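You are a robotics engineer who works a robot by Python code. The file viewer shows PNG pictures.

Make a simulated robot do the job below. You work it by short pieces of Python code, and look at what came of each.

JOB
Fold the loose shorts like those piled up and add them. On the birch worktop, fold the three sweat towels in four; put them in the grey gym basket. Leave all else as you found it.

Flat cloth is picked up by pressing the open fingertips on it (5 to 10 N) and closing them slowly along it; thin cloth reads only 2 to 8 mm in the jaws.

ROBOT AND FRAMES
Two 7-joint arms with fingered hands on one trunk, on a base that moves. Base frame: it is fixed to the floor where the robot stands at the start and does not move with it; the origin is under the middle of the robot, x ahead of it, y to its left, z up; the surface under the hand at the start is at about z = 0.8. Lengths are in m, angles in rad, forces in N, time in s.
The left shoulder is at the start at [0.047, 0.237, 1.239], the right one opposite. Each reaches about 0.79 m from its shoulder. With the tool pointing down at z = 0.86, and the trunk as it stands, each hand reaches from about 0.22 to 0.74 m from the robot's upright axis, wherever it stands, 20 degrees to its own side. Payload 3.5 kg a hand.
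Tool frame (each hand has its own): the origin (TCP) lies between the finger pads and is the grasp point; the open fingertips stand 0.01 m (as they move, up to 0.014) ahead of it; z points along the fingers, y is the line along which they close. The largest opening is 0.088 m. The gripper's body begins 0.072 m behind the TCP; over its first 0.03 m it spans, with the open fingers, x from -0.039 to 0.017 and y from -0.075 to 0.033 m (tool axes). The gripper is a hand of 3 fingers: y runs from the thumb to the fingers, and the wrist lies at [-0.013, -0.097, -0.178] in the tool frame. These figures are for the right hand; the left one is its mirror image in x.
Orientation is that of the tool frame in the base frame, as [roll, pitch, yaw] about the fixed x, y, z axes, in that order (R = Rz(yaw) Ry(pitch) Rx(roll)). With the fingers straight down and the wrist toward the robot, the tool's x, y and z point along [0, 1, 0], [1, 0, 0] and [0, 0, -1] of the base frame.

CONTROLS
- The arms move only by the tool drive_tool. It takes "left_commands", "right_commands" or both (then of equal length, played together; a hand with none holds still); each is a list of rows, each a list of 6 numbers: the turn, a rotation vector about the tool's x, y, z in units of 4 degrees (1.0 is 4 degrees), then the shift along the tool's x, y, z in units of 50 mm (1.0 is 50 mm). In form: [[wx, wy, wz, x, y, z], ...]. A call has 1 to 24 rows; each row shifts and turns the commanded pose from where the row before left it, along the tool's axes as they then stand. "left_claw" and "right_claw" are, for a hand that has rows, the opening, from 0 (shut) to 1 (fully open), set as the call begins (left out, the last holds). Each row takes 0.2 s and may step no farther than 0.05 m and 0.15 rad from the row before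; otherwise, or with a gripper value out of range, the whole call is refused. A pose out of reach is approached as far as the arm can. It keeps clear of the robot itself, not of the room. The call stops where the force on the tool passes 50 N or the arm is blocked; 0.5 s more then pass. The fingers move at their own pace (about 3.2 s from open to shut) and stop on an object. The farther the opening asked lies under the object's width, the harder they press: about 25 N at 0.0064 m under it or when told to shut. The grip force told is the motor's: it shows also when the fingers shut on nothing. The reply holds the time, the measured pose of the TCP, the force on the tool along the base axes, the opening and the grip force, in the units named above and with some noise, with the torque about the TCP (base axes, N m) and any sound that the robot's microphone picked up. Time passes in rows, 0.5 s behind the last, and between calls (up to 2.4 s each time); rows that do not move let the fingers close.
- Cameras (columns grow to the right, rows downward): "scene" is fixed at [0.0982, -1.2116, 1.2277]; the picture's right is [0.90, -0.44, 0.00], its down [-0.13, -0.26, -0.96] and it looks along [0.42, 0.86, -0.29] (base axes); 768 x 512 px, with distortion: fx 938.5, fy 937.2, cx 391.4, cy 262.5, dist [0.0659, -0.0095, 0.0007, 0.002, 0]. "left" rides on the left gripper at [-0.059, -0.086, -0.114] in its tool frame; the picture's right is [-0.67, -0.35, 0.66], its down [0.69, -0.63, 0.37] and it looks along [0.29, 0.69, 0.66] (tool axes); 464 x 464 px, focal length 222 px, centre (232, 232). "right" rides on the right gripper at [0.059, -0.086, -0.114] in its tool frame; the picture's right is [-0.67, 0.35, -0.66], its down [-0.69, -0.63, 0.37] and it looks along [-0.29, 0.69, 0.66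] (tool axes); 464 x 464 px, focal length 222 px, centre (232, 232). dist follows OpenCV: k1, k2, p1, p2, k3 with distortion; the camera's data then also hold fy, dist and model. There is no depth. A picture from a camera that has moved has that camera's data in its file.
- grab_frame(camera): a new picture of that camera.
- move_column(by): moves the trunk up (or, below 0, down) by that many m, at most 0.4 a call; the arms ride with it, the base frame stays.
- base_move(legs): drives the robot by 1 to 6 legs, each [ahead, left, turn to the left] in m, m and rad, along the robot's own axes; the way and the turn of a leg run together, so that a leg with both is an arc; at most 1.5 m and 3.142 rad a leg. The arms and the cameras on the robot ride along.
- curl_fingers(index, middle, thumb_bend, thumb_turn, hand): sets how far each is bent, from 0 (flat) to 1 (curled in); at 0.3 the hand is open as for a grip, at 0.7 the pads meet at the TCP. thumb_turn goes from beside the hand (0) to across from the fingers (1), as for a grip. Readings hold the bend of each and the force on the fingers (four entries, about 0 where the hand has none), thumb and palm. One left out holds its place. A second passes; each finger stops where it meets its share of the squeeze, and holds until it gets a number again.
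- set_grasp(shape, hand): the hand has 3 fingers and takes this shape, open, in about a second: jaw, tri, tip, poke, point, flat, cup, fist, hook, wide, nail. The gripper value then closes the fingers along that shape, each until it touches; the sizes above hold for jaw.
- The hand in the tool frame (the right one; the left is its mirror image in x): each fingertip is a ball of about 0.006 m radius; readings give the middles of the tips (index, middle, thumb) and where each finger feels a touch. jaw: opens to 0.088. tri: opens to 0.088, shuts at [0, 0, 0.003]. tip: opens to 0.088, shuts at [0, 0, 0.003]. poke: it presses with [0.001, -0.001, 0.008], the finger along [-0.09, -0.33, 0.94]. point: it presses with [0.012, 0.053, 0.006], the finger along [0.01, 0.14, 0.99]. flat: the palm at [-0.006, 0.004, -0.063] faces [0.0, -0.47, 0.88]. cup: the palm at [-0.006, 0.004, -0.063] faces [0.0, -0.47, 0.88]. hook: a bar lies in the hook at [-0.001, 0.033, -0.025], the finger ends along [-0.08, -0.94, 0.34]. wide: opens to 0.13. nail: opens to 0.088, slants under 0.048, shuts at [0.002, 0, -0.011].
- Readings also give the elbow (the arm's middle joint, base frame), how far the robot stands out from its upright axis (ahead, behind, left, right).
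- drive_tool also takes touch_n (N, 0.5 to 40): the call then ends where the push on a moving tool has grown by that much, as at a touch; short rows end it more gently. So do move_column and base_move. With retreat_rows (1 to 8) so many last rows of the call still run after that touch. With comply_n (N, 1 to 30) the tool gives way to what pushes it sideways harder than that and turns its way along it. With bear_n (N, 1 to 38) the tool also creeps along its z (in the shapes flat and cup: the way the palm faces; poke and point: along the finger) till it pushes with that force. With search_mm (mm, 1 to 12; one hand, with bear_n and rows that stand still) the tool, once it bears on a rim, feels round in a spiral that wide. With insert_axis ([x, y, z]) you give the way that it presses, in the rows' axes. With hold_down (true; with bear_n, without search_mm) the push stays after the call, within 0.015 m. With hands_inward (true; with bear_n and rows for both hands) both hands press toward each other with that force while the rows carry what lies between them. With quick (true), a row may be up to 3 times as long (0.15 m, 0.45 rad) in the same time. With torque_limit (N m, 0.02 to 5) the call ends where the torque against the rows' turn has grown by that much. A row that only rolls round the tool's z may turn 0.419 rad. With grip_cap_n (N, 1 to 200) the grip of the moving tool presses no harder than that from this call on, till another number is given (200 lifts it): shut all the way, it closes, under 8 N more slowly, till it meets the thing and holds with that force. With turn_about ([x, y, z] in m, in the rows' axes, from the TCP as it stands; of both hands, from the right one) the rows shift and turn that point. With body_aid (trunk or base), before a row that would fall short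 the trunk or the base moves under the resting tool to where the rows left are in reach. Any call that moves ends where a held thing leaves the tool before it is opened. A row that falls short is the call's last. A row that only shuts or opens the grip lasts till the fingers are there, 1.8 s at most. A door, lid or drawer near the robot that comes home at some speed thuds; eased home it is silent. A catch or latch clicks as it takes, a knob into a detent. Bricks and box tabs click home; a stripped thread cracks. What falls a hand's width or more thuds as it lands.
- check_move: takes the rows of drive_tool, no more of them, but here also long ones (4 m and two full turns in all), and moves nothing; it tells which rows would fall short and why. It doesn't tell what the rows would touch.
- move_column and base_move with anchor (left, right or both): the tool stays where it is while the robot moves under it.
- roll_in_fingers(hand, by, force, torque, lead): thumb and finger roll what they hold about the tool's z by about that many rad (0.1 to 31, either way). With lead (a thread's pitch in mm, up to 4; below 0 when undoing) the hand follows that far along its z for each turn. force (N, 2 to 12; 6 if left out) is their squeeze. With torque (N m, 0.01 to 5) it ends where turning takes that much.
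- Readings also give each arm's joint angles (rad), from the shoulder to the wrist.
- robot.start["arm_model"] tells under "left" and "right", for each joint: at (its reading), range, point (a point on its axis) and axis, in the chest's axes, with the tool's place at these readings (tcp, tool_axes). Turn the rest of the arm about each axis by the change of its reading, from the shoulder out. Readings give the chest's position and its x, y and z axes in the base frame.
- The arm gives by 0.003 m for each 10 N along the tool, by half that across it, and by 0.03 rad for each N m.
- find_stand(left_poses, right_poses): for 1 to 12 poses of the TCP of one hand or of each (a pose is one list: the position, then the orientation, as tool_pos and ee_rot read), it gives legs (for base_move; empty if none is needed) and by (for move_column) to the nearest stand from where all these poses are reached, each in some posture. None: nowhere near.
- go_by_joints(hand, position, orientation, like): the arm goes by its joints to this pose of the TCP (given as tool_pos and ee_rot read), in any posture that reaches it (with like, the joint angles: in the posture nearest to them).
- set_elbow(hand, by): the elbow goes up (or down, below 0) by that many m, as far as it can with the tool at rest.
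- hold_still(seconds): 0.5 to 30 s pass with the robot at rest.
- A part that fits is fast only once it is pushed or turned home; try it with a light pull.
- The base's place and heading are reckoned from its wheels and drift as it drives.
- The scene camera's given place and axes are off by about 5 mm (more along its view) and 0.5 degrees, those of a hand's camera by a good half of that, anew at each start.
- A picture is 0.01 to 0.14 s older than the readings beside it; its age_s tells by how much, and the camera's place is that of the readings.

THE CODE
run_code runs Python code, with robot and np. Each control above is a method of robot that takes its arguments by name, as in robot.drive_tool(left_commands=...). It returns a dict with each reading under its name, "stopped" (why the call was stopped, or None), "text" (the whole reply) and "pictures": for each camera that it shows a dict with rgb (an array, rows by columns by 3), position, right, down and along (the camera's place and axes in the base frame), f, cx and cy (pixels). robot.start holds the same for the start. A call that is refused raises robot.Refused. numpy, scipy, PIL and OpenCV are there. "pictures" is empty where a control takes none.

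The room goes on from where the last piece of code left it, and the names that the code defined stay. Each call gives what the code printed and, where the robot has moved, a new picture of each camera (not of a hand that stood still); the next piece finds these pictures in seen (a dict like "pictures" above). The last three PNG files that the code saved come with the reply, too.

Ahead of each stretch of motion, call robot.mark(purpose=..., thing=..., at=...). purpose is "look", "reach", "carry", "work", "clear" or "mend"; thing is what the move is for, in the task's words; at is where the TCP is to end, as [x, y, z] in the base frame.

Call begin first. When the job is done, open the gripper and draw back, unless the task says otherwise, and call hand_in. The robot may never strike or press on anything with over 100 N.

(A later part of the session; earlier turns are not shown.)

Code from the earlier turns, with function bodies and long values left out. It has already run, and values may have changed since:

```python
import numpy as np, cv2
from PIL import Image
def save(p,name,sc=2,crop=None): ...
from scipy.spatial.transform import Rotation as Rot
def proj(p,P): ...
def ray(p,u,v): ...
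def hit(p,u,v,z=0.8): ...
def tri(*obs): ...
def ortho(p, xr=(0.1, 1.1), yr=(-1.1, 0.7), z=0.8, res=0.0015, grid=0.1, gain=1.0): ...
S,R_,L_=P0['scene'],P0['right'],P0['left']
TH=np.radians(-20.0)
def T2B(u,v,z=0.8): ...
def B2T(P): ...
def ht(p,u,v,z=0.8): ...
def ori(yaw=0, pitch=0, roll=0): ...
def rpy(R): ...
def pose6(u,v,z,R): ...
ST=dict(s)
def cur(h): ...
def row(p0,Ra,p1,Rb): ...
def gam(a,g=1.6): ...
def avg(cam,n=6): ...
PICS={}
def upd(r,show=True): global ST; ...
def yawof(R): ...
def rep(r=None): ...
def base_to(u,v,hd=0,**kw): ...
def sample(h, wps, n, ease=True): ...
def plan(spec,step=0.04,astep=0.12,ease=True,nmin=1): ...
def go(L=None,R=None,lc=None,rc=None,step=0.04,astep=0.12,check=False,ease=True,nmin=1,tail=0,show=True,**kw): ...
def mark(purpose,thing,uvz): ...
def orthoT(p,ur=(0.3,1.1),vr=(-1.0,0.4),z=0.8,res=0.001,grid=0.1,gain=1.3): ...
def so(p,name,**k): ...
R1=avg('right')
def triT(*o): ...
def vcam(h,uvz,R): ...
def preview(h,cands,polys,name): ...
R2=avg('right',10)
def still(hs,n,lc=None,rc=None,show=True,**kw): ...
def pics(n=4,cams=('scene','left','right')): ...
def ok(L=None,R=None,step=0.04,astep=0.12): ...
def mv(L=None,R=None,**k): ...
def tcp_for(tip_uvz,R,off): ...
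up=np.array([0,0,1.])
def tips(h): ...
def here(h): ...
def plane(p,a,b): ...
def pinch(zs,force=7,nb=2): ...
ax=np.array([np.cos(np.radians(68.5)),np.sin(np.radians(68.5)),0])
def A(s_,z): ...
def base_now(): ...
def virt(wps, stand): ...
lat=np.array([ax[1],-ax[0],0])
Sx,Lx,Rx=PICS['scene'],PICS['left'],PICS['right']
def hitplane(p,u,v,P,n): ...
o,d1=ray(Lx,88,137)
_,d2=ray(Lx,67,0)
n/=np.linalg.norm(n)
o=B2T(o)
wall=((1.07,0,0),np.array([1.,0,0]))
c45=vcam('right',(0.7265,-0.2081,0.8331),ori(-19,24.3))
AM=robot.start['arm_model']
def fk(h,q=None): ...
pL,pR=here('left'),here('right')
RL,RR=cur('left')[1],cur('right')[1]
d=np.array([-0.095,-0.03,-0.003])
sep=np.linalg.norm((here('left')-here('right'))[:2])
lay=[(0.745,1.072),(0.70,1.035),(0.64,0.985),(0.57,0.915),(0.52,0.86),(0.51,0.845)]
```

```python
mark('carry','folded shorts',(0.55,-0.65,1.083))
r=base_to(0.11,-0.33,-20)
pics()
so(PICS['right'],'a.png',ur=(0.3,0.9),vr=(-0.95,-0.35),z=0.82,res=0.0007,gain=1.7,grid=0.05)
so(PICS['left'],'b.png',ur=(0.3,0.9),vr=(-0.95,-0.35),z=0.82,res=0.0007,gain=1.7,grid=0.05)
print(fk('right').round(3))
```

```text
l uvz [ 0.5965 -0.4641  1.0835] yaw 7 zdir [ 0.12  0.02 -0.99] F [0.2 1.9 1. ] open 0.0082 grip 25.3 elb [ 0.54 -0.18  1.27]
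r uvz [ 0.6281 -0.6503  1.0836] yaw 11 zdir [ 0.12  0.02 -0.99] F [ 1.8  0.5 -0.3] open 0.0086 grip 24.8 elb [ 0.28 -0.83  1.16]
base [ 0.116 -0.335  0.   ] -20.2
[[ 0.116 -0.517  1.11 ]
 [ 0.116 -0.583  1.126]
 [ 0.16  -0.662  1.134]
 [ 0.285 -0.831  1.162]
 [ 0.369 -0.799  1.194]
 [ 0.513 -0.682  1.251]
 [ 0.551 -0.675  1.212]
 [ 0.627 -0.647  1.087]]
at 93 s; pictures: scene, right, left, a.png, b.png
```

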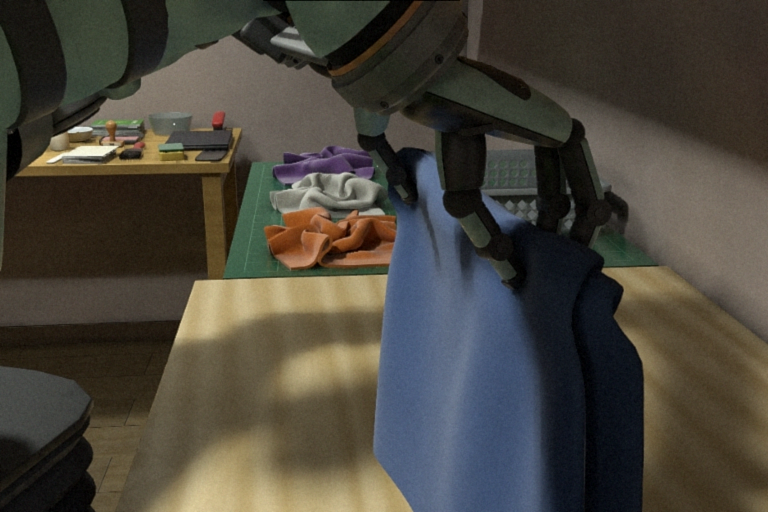

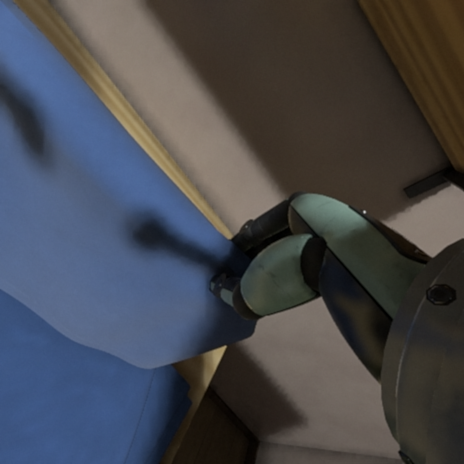

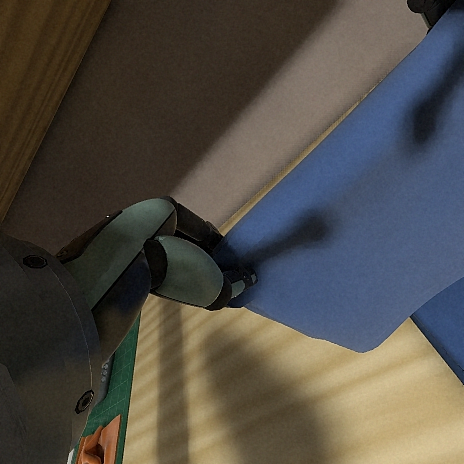

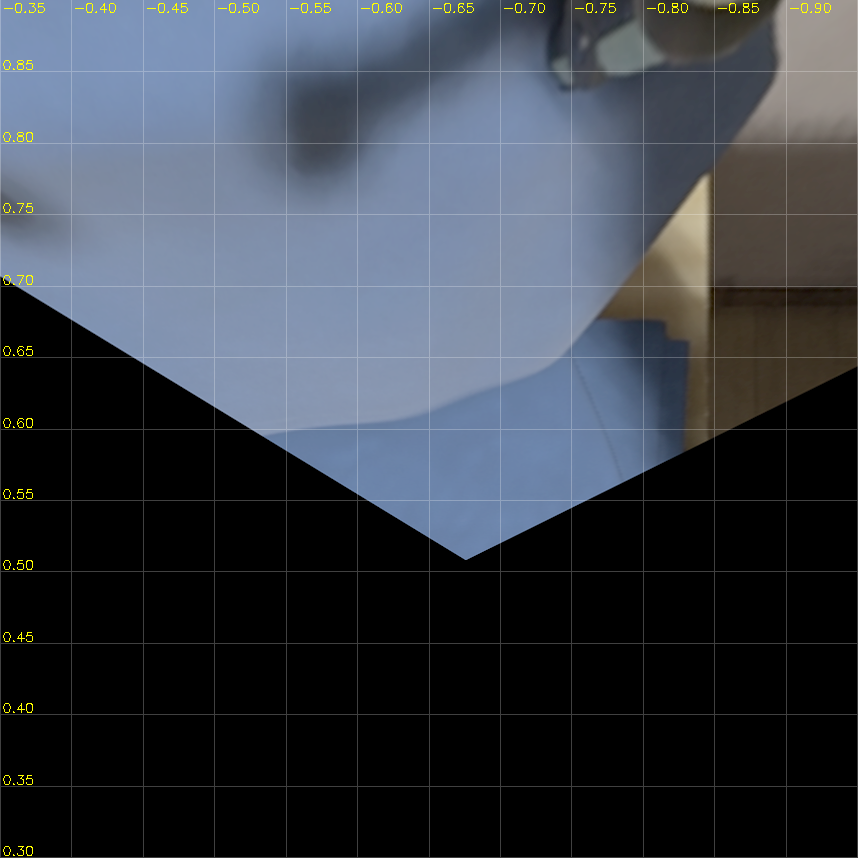

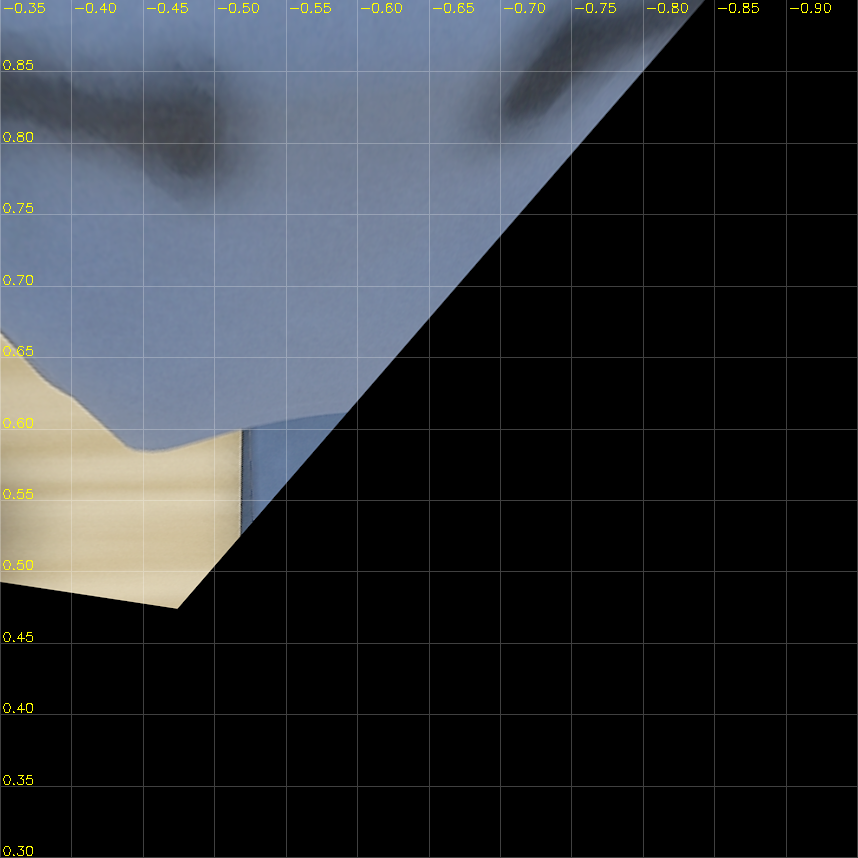

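```python
VL=-0.562
def layw(pts): return dict(L=[((u,VL,z),ori(-3,12)) for u,z in pts],R=[((u,VL-sep,z),ori(0,12)) for u,z in pts])
mark('carry','folded shorts',(0.645,VL-sep,0.99))
r=mv(**layw([(0.735,1.075)]),step=0.03)
r=mv(**layw([(0.70,1.045),(0.645,0.995)]),step=0.02)
pics()
print(fk('right').round(3))
```

```text
l uvz [ 0.7357 -0.5617  1.0754] yaw -3 zdir [ 0.2  -0.01 -0.98] F [ 1.2 -0.4 -0.4] open 0.0082 grip 24.3 elb [ 0.55 -0.26  1.18]
r uvz [ 0.735  -0.7506  1.0754] yaw -0 zdir [ 0.21  0.   -0.98] F [ 1.4 -0.3  1. ] open 0.0086 grip 25.0 elb [ 0.33 -0.8   1.15]
l uvz [ 0.6443 -0.5613  0.9947] yaw -3 zdir [ 0.21 -0.01 -0.98] F [ 0.7 -0.9 -0.2] open 0.0082 grip 24.8 elb [ 0.56 -0.25  1.15]
r uvz [ 0.6444 -0.7511  0.9948] yaw -0 zdir [ 0.21  0.   -0.98] F [ 1.9 -0.2  0.4] open 0.0086 grip 24.8 elb [ 0.24 -0.86  1.11]
[[ 0.116 -0.518  1.11 ]
 [ 0.114 -0.584  1.12 ]
 [ 0.145 -0.669  1.115]
 [ 0.244 -0.857  1.108]
 [ 0.338 -0.844  1.121]
 [ 0.511 -0.761  1.152]
 [ 0.553 -0.761  1.116]
 [ 0.643 -0.748  0.998]]
at 98 s; pictures: scene, right, left
```

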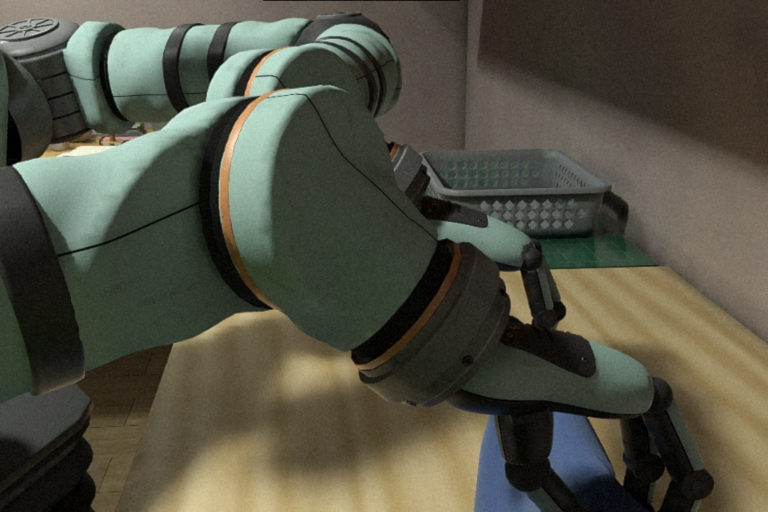

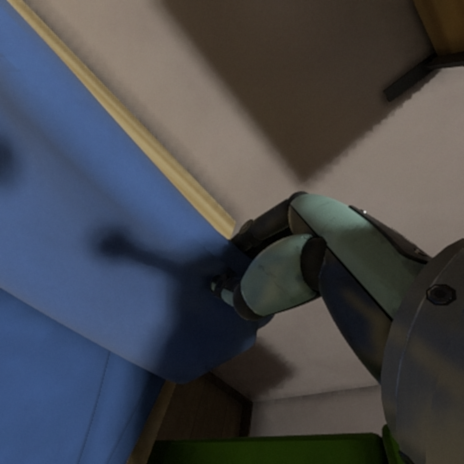

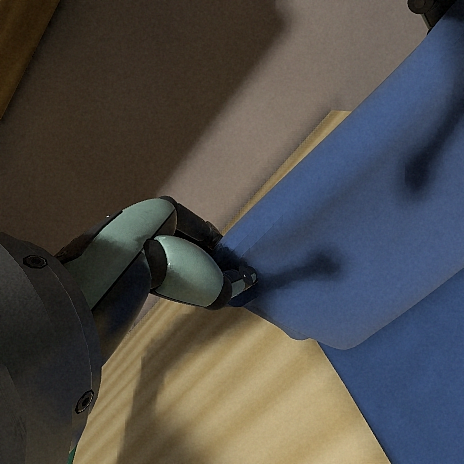

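```python
print('panel top far corner',triT((PICS['right'],385,426),(R2,333,187)))
r=upd(robot.set_elbow(hand='right',by=0.14))
r=mv(**layw([(0.605,0.955),(0.57,0.917)]),step=0.02)
pics()
print(fk('right').round(3))
```

```text
panel top far corner (array([ 0.618 , -0.9192,  1.0224]), [0.0081, 0.0081])
l uvz [ 0.6448 -0.5621  0.9947] yaw -3 zdir [ 0.21 -0.01 -0.98] F [ 0.8 -1.2  0.9] open 0.0082 grip 25.0 elb [ 0.55 -0.26  1.15]
r uvz [ 0.6449 -0.7519  0.9952] yaw 0 zdir [ 0.21 -0.   -0.98] F [ 2.7  0.5 -1.2] open 0.0086 grip 25.1 elb [ 0.25 -0.83  1.25]
l uvz [ 0.5698 -0.5612  0.917 ] yaw -3 zdir [ 0.21 -0.01 -0.98] F [ 2.  -1.1  1.4] open 0.0082 grip 25.3 elb [ 0.55 -0.28  1.12]
r uvz [ 0.5698 -0.7507  0.917 ] yaw -0 zdir [ 0.21  0.   -0.98] F [ 0.8 -0.2  0.1] open 0.0086 grip 25.2 elb [ 0.2  -0.86  1.2 ]
[[ 0.115 -0.518  1.111]
 [ 0.116 -0.582  1.13 ]
 [ 0.133 -0.667  1.155]
 [ 0.201 -0.864  1.201]
 [ 0.287 -0.847  1.162]
 [ 0.437 -0.761  1.073]
 [ 0.478 -0.761  1.037]
 [ 0.569 -0.748  0.92 ]]
at 101 s; pictures: scene, right, left
```

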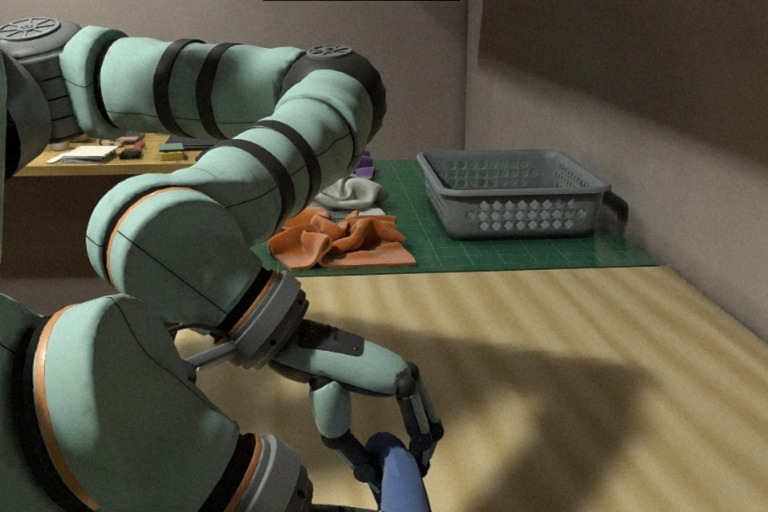

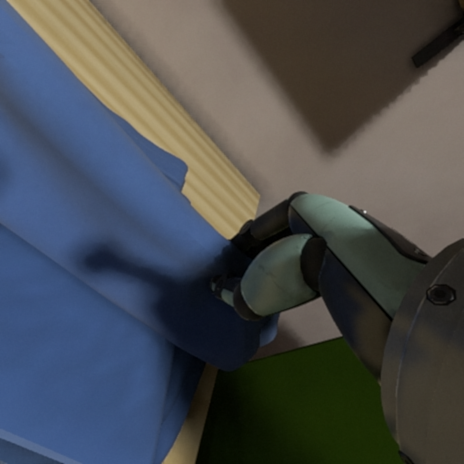

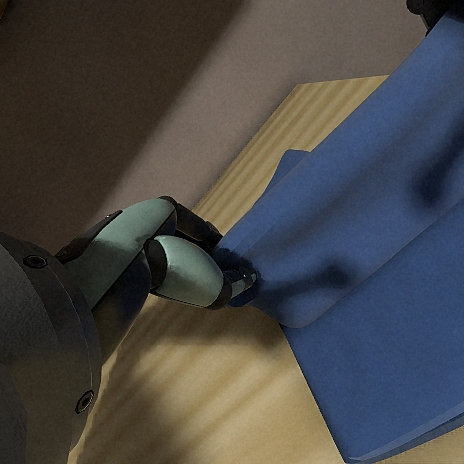

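```python
print(triT((PICS['right'],186,166),(PICS['left'],287,150)))
so(PICS['right'],'a.png',ur=(0.4,0.9),vr=(-0.95,-0.45),z=0.822,res=0.0007,gain=1.7,grid=0.05)
so(PICS['left'],'b.png',ur=(0.4,0.9),vr=(-0.95,-0.45),z=0.822,res=0.0007,gain=1.7,grid=0.05)
print(ok(**layw([(0.53,0.872),(0.515,0.845)])))
```

```text
(array([ 0.758 , -0.6736,  0.8531]), [0.0018, 0.0018])
True
at 101 s; pictures: scene, a.png, b.png
```

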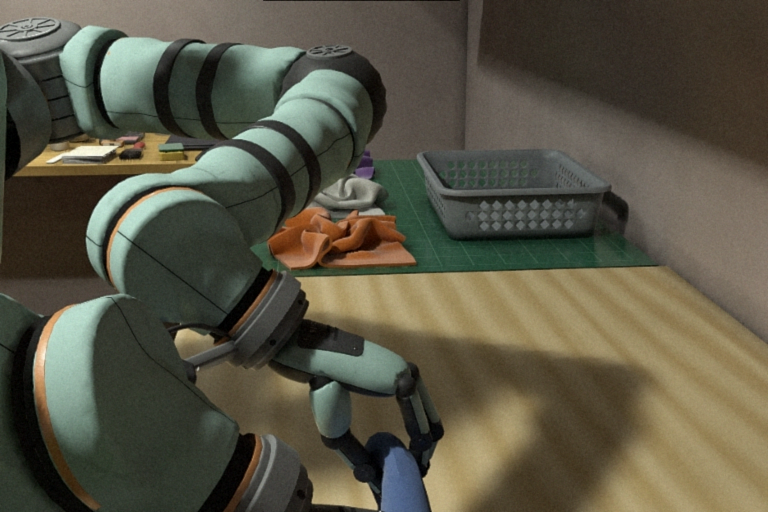

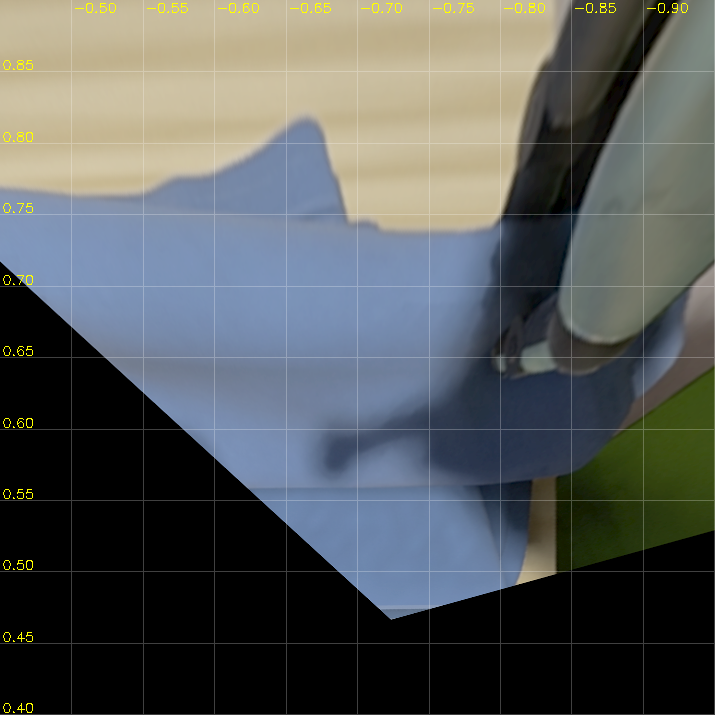

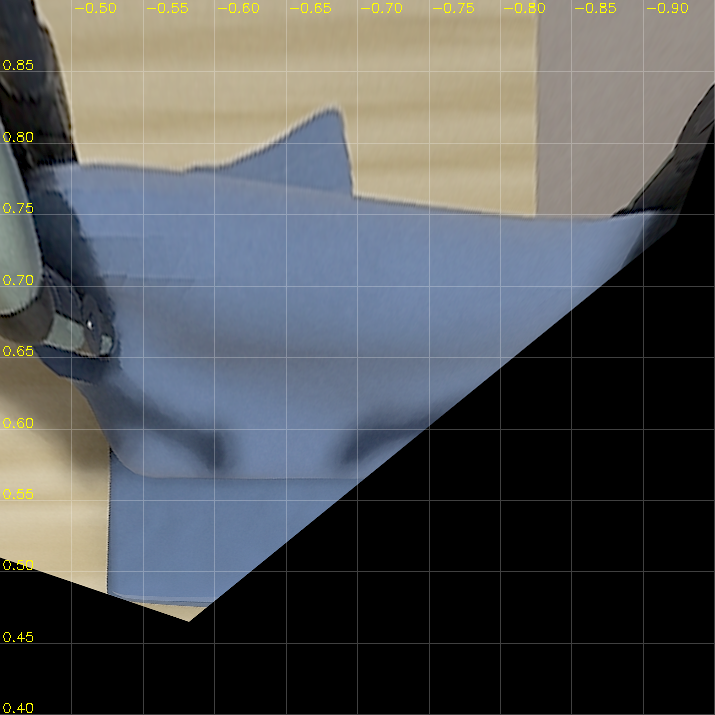

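```python
VL=-0.565
mark('carry','folded shorts',(0.512,VL-sep,0.843))
r=mv(**layw([(0.528,0.872),(0.512,0.843)]),step=0.015)
print(fk('right')[3:5].round(3))
pics()
so(PICS['right'],'a.png',ur=(0.4,0.9),vr=(-0.95,-0.45),z=0.83,res=0.0007,gain=1.7,grid=0.05)
so(PICS['left'],'b.png',ur=(0.4,0.9),vr=(-0.95,-0.45),z=0.83,res=0.0007,gain=1.7,grid=0.05)
```

```text
l uvz [ 0.5128 -0.5656  0.8487] yaw -3 zdir [ 0.22 -0.01 -0.98] F [ 4.8 -2.2 17.7] open 0.0084 grip 24.9 elb [ 0.52 -0.31  1.08]
r uvz [ 0.5125 -0.7538  0.848 ] yaw -0 zdir [ 0.22 -0.01 -0.98] F [ 5.8 -1.6 11.6] open 0.0086 grip 25.0 elb [ 0.17 -0.88  1.16]
[[ 0.166 -0.877  1.16 ]
 [ 0.244 -0.857  1.108]]
at 103 s; pictures: scene, right, left, a.png, b.png
```

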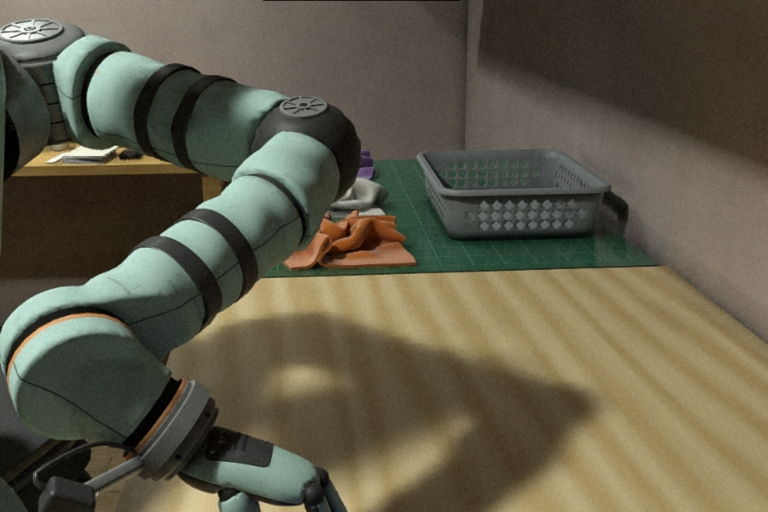

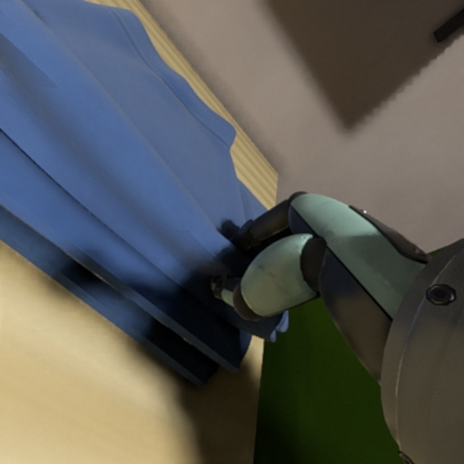

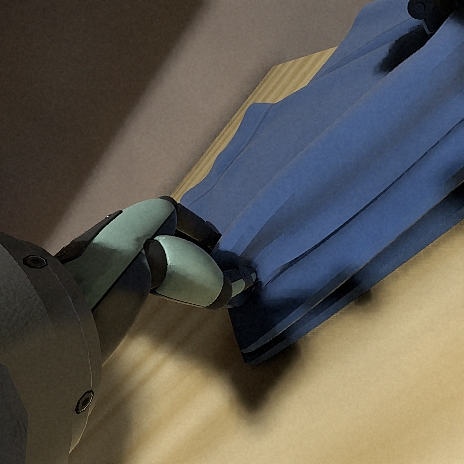

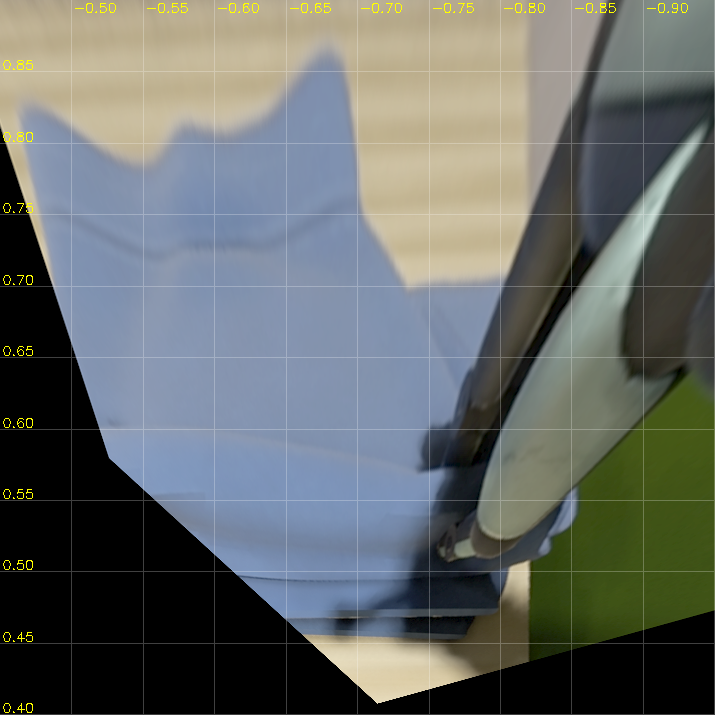

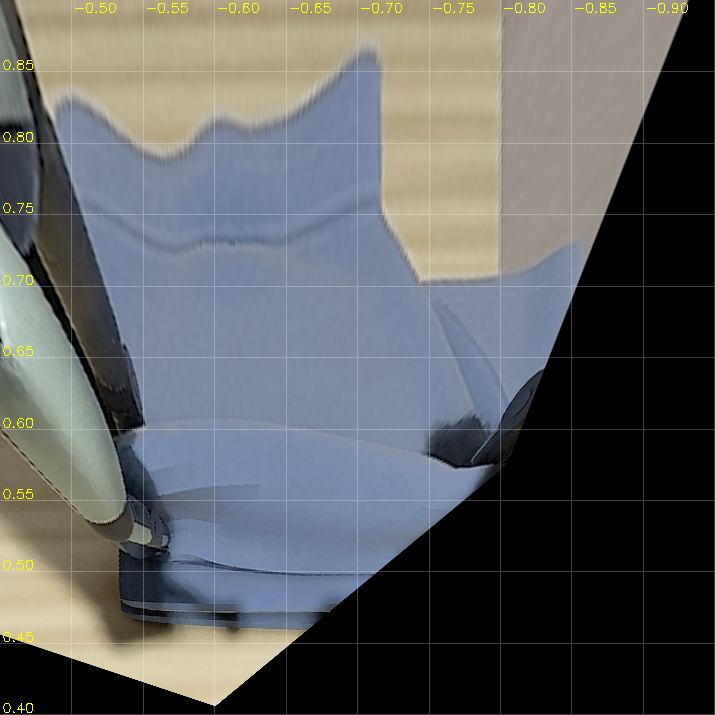

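```python
mark('clear','folded shorts',(0.50,VL-sep,0.93))
r=mv(**layw([(0.511,0.855)]))
r=mv(**layw([(0.507,0.857),(0.503,0.863)]),step=0.002,lc=0.6,rc=0.6,ease=False)
r=mv(**layw([(0.503,0.89),(0.51,0.96)]),step=0.03)
print(fk('right')[3:5].round(3))
pics()
so(PICS['right'],'a.png',ur=(0.4,0.9),vr=(-0.95,-0.45),z=0.838,res=0.0006,gain=1.7,grid=0.05)
so(PICS['left'],'b.png',ur=(0.4,0.9),vr=(-0.95,-0.45),z=0.838,res=0.0006,gain=1.7,grid=0.05)
```

```text
l uvz [ 0.5112 -0.5657  0.8503] yaw -3 zdir [ 0.21 -0.01 -0.98] F [ 2.4 -1.8  6.4] open 0.0084 grip 25.0 elb [ 0.52 -0.31  1.09]
r uvz [ 0.5111 -0.7547  0.8501] yaw -0 zdir [ 0.2   0.   -0.98] F [3.5 0.6 3.7] open 0.0086 grip 24.7 elb [ 0.16 -0.88  1.16]
l uvz [ 0.5043 -0.565   0.8602] yaw -3 zdir [ 0.2  -0.01 -0.98] F [1.4 0.5 1.4] open 0.0528 grip 0.2 elb [ 0.49 -0.29  0.97]
r uvz [ 0.5021 -0.7545  0.8634] yaw -0 zdir [ 0.2   0.   -0.98] F [ 0.2 -1.1 -1.1] open 0.0538 grip 0.1 elb [ 0.15 -0.88  1.17]
CHECK: left hand would fall short: row 1, 2, 3, 4 (row 1: joint 6, 7 at its end (1 is at the shoulder); short by 0.014 m and 0.0 rad; another posture of the arm reaches the last pose; with body_aid the robot looks for a place from which the rows are in reach)
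Traceback (most recent call last):
  File "code50", line 5, in <module>
    r=mv(**layw([(0.503,0.89),(0.51,0.96)]),step=0.03)
  File "code19", line 23, in mv
    if not ok(L,R,k.get('step',0.04),k.get('astep',0.12)): raise RuntimeError('not in reach; nothing moved')
                                                           ^^^^^^^^^^^^^^^^^^^^^^^^^^^^^^^^^^^^^^^^^^^^^^^^^
RuntimeError: not in reach; nothing moved
at 106 s; pictures: scene, right, left
```

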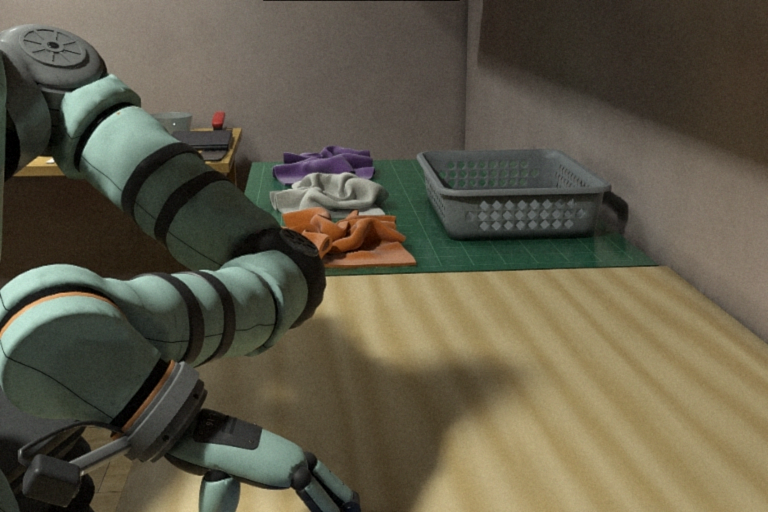

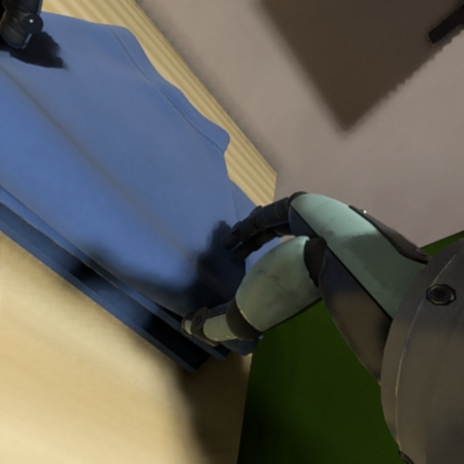

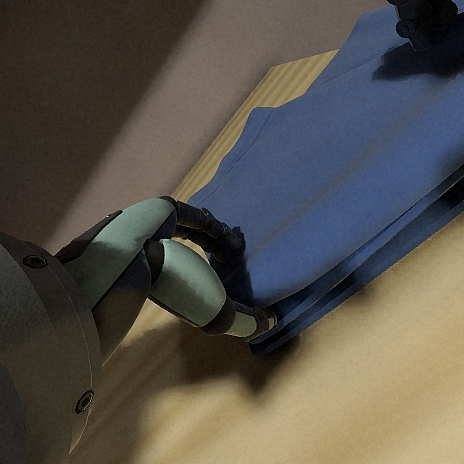

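```python
Lw=[((0.503,-0.563,0.885),ori(-14,8)),((0.52,-0.52,0.97),ori(-30,0))]
Rw=[((0.50,-0.754,0.89),ori(0,10)),((0.52,-0.74,0.97),ori(-15,0))]
r=mv(L=Lw,R=Rw,step=0.03)
print(fk('right')[3:5].round(3))
pics()
so(PICS['right'],'a.png',ur=(0.4,0.9),vr=(-0.95,-0.45),z=0.838,res=0.0006,gain=1.7,grid=0.05)
so(PICS['left'],'b.png',ur=(0.4,0.9),vr=(-0.95,-0.45),z=0.838,res=0.0006,gain=1.7,grid=0.05)
```

```text
l uvz [ 0.5182 -0.5188  0.9721] yaw -30 zdir [ 0.01 -0.   -1.  ] F [0.2 1.1 1.7] open 0.0526 grip 0.0 elb [ 0.56 -0.21  1.06]
r uvz [ 0.5204 -0.7391  0.9697] yaw -15 zdir [ 0.  0. -1.] F [ 0.4 -1.  -0.4] open 0.0538 grip 0.1 elb [ 0.18 -0.86  1.24]
[[ 0.183 -0.855  1.24 ]
 [ 0.271 -0.828  1.216]]
at 107 s; pictures: scene, right, left, a.png, b.png
```

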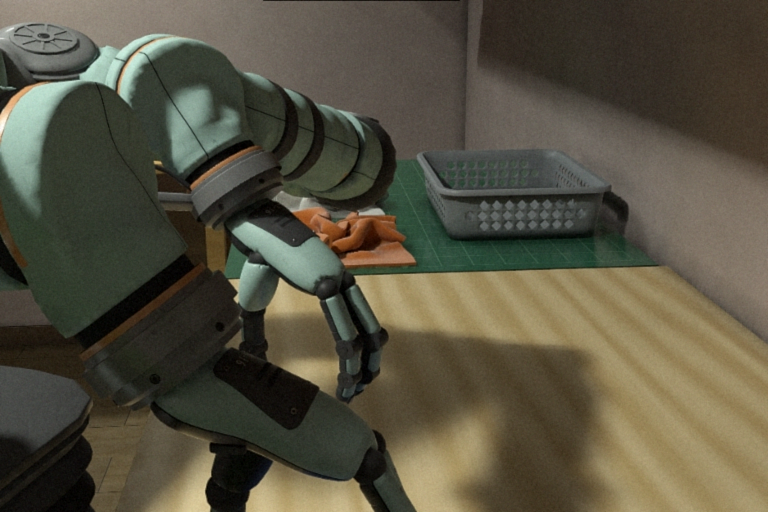

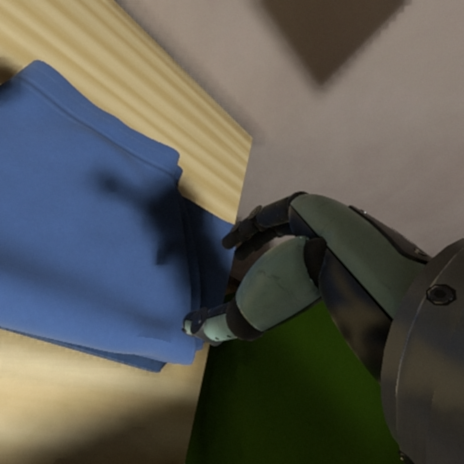

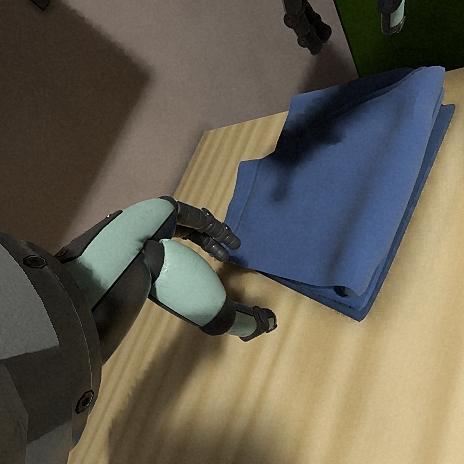

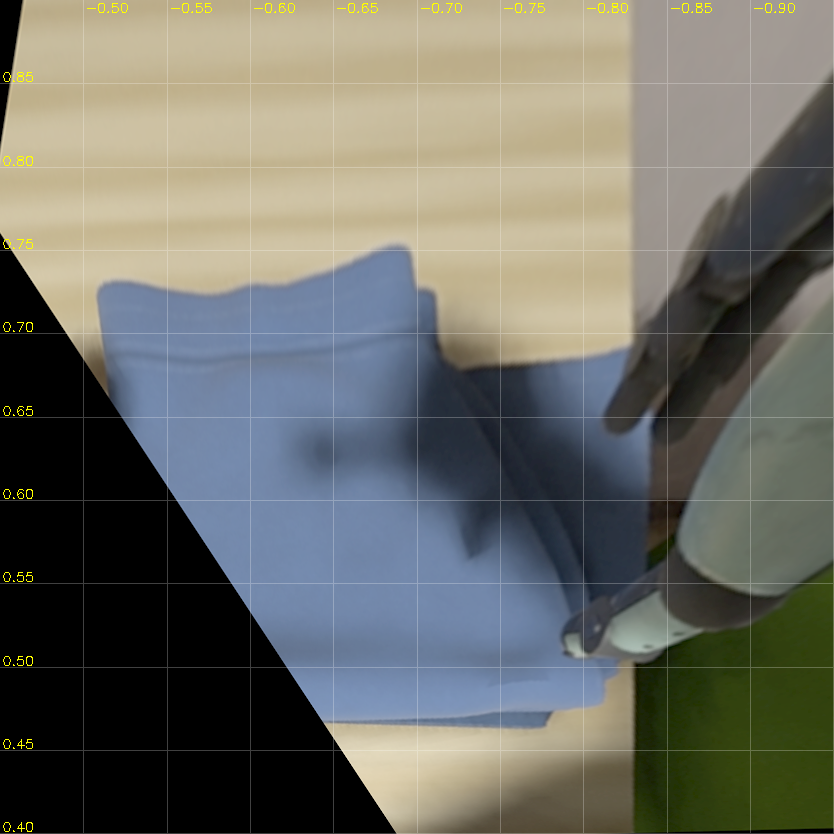

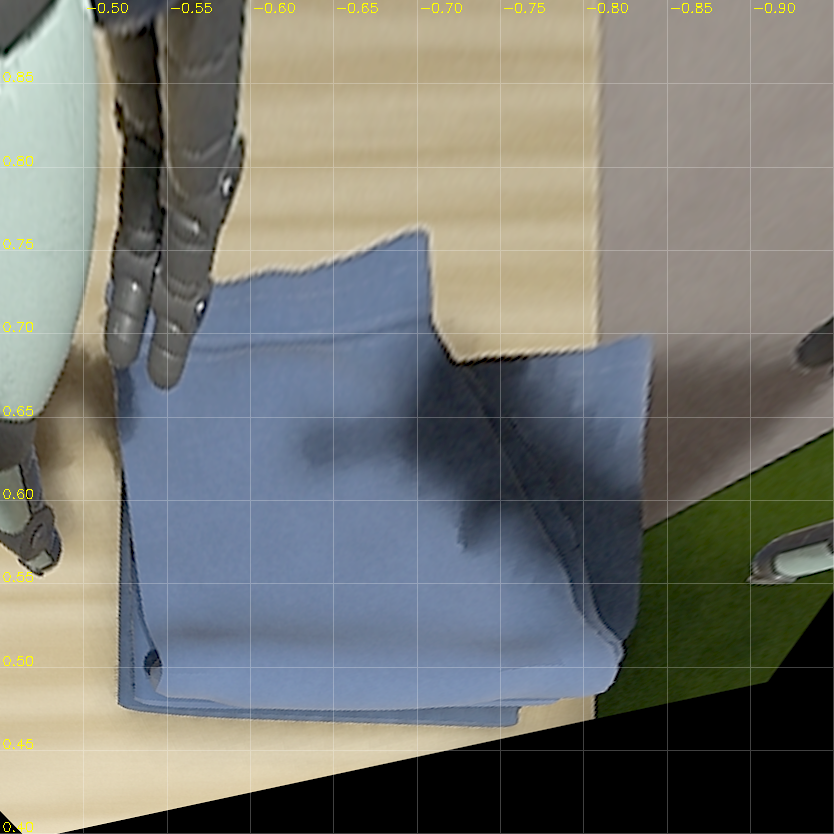

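```python
import json,glob
def load(n):
    j=json.load(open('pics/%s.json'%n)); j['rgb']=np.array(Image.open('pics/%s.png'%n).convert('RGB'))
    for k in('position','right','down','along'): j[k]=np.array(j[k])
    return j
names=sorted(f[5:-5] for f in glob.glob('pics/*.json')); print(len(names), open('pics/%s.json'%names[0]).read()[:400])
groups={}
for n in names:
    if 'scene' in n: continue
    j=json.load(open('pics/%s.json'%n)); key=(n.split('_')[1],)+tuple(np.round(np.array(j['position'])/0.01).astype(int))
    groups.setdefault(key,[]).append(n)
for k,v in groups.items():
    j=load(v[-1]); q=proj(j,np.array([T2B(0.6,0.38,0.82),T2B(0.6,0.68,0.82),T2B(0.6,0.98,0.82)]))
    if np.all(np.isfinite(q[0])) and 0<q[0][0]<464 and 0<q[0][1]<464: print(v[-1],len(v),B2T(j['position']).round(2),q.round().tolist())
```

```text
470 {"position": [0.3421, -0.1158, 1.1392], "right": [-0.3496, -0.6683, -0.6566], "down": [-0.6301, 0.6864, -0.3631], "along": [0.6934, 0.2867, -0.6611], "f": 221.6, "cx": 232.0, "cy": 232.0, "age_s": 0.031}
024_left 4 [0.36 0.01 1.14] [[194.0, 265.0], [129.0, 299.0], [89.0, 321.0]]
076_left 8 [ 0.45 -0.25  1.14] [[116.0, 429.0], [58.0, 476.0], [14.0, 512.0]]
101_left 7 [0.35 0.03 1.02] [[126.0, 319.0], [53.0, 398.0], [1.0, 454.0]]
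121_left 7 [0.34 0.03 0.95] [[87.0, 307.0], [16.0, 394.0], [-33.0, 452.0]]
147_left 9 [0.34 0.03 0.93] [[70.0, 308.0], [-1.0, 399.0], [-49.0, 460.0]]
162_left 5 [0.32 0.03 1.01] [[123.0, 304.0], [54.0, 381.0], [6.0, 436.0]]
173_left 5 [0.23 0.03 1.01] [[122.0, 269.0], [61.0, 344.0], [16.0, 399.0]]
193_left 3 [0.49 0.02 1.12] [[185.0, 401.0], [99.0, 469.0], [40.0, 515.0]]
188_left 2 [0.49 0.02 1.12] [[185.0, 402.0], [99.0, 469.0], [39.0, 515.0]]
302_left 10 [0.44 0.21 1.1 ] [[236.0, 365.0], [129.0, 537.0], [29.0, 696.0]]
271_right 5 [ 0.57 -0.44  0.96] [[291.0, 69.0], [300.0, 55.0], [306.0, 46.0]]
287_left 5 [0.44 0.21 1.1 ] [[236.0, 365.0], [128.0, 537.0], [28.0, 697.0]]
287_right 5 [ 0.57 -0.43  0.93] [[299.0, 59.0], [306.0, 47.0], [311.0, 40.0]]
302_right 5 [ 0.41 -0.49  1.01] [[246.0, 24.0], [246.0, -10.0], [246.0, -33.0]]
375_left 18 [0.44 0.21 1.09] [[236.0, 365.0], [128.0, 537.0], [28.0, 697.0]]
375_right 7 [ 0.57 -0.06  1.08] [[197.0, 47.0], [225.0, -27.0], [242.0, -72.0]]
391_left 5 [ 0.52 -0.32  0.97] [[157.0, 176.0], [139.0, 174.0], [128.0, 173.0]]
391_right 5 [ 0.6  -0.35  0.97] [[190.0, 18.0], [201.0, -0.0], [208.0, -11.0]]
407_left 5 [ 0.52 -0.32  0.92] [[142.0, 169.0], [128.0, 169.0], [120.0, 170.0]]
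407_right 5 [ 0.6  -0.35  0.92] [[203.0, 2.0], [210.0, -12.0], [215.0, -20.0]]
422_left 5 [ 0.56 -0.23  1.19] [[219.0, 228.0], [186.0, 213.0], [166.0, 204.0]]
422_right 5 [ 0.64 -0.26  1.19] [[126.0, 97.0], [152.0, 61.0], [168.0, 39.0]]
429_left 1 [ 0.47 -0.26  1.19] [[228.0, 201.0], [194.0, 193.0], [173.0, 188.0]]
429_right 1 [ 0.54 -0.29  1.19] [[161.0, 117.0], [177.0, 79.0], [187.0, 56.0]]
at 107 s; pictures: none, as the robot has not moved
```

```python
def loadavg(last):
    for k,v in groups.items():
        if last in v:
            j=load(last); j['rgb']=np.mean([load(n)['rgb'] for n in v[-4:]],0).round().astype(np.uint8); return j
Ia=loadavg('302_left');Ib=loadavg('375_right');Ic=loadavg('193_left');Id=load('429_right');Ie=loadavg('422_right')
kw=dict(ur=(0.42,0.8),vr=(0.2,0.62),z=0.803,res=0.0006,gain=1.6,grid=0.05)
Image.fromarray(np.hstack([orthoT(Ia,**kw),orthoT(Ic,**kw)])).save('a.png')
Image.fromarray(np.hstack([orthoT(Ib,**kw),orthoT(Id,**kw)])).save('b.png')
so(Id,'c.png',ur=(0.35,1.1),vr=(0.2,1.3),z=0.803,res=0.001,gain=1.6,grid=0.1)
```

```text
at 107 s; pictures: a.png, b.png, c.png
```

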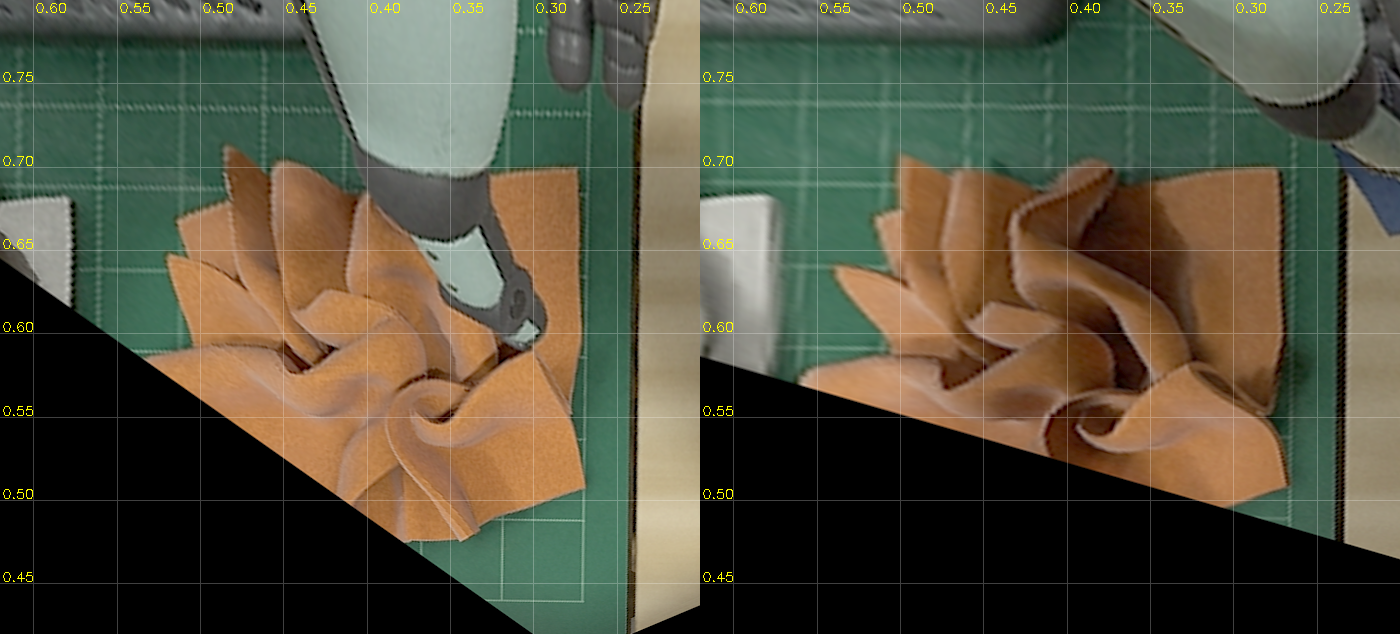

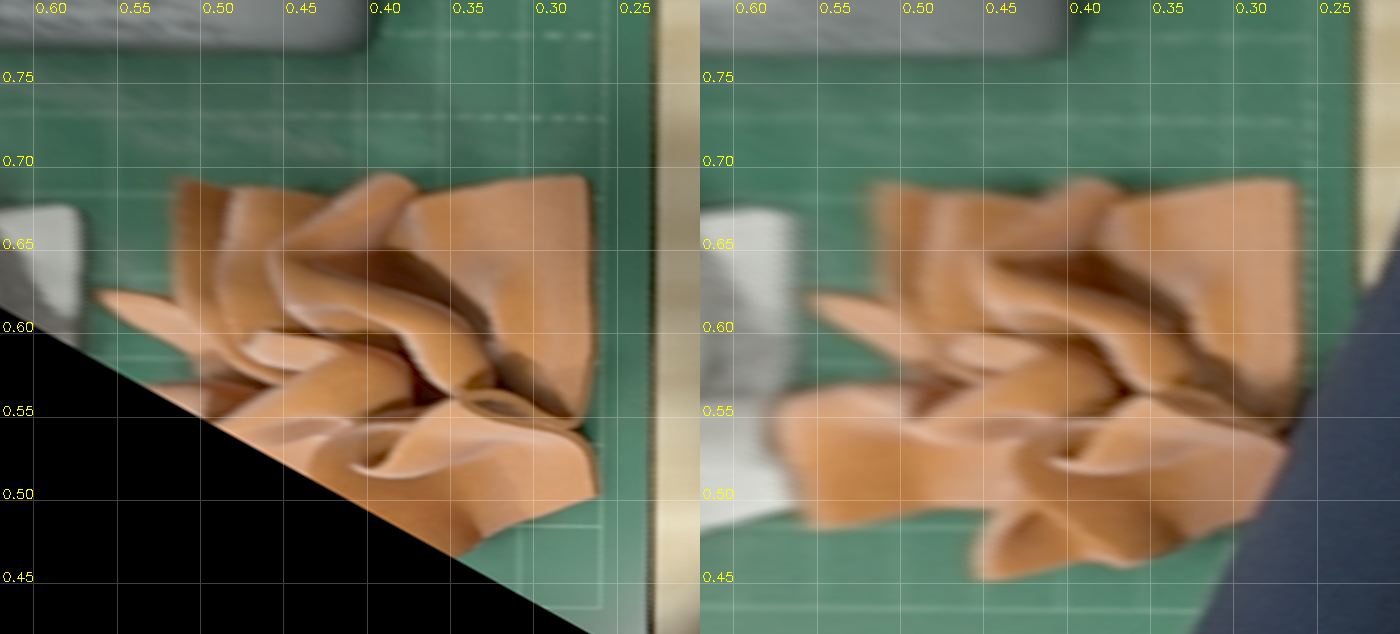

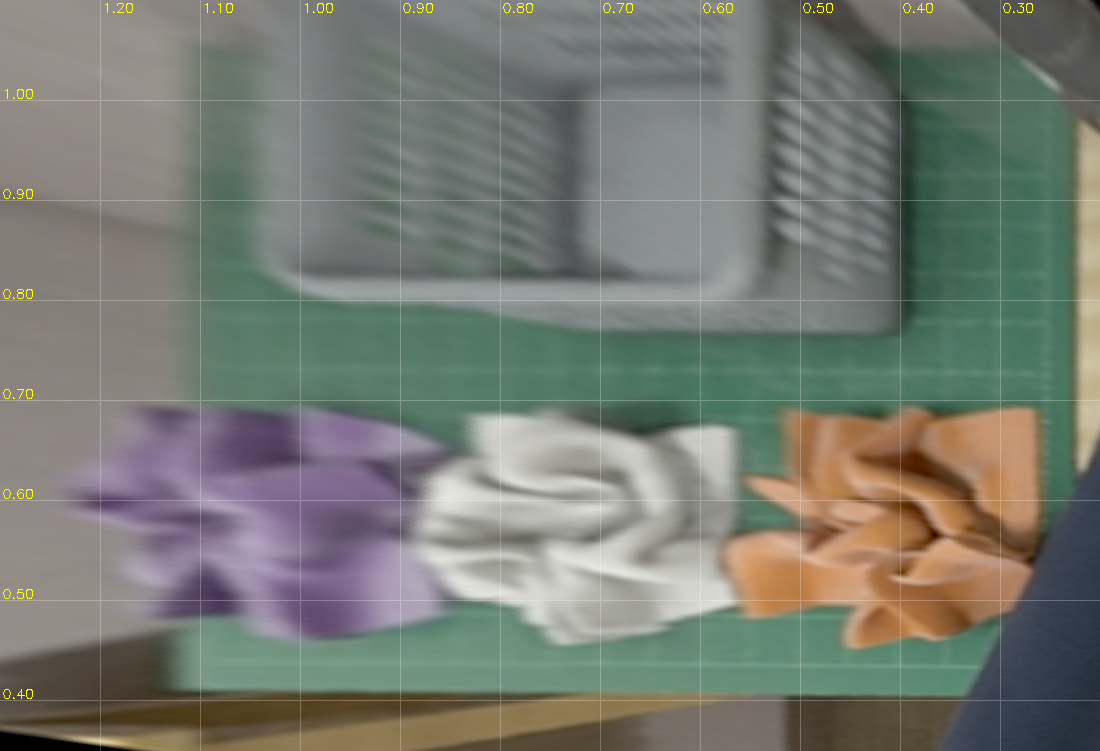

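```python
def base_path(pts,**kw):
    x,y,a=ST['robot x, y, heading']; legs=[]
    for u,v,hd in pts:
        P=T2B(u,v); th=TH+np.radians(hd)-a
        d=Rot.from_euler('z',-a).apply([P[0]-x,P[1]-y,0])[:2]
        if abs(th)>1e-4:
            V=np.array([[np.sin(th),-(1-np.cos(th))],[1-np.cos(th),np.sin(th)]])/th; d=np.linalg.solve(V,d)
        legs.append([float(d[0]),float(d[1]),float(th)]); x,y,a=P[0],P[1],a+th
    r=upd(robot.base_move(legs=legs,**kw)); print('base',np.round(base_now(),3)); return r
mark('reach','orange sweat towel',(0.52,0.29,0.93))
r=base_path([(0.08,-0.05,0),(0.085,0.385,0)])
pics()
PA=dict(PICS)
kw=dict(ur=(0.4,0.8),vr=(0.2,0.62),z=0.803,res=0.0006,gain=1.6,grid=0.05)
Image.fromarray(np.hstack([orthoT(PA['left'],**kw),orthoT(PA['right'],**kw)])).save('a.png')
print(ST['left_joint angles'],ST['right_joint angles'])
```

```text
l uvz [0.5315 0.3466 0.972 ] yaw -10 zdir [ 0.01  0.   -1.  ] F [1.2 1.6 1.5] open 0.0526 grip 0.1 elb [0.47 0.65 1.06]
r uvz [0.61   0.1404 0.969 ] yaw 6 zdir [ 0.  0. -1.] F [ 0.6 -0.8  1. ] open 0.0538 grip 0.0 elb [ 0.33 -0.08  1.24]
base [0.089 0.379 0.176]
[1.454, 0.464, -0.962, 2.049, 1.684, -2.391, 2.313] [2.019, 1.452, -1.873, 2.115, 1.443, -1.028, 1.468]
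at 112 s; pictures: scene, right, left, a.png
```

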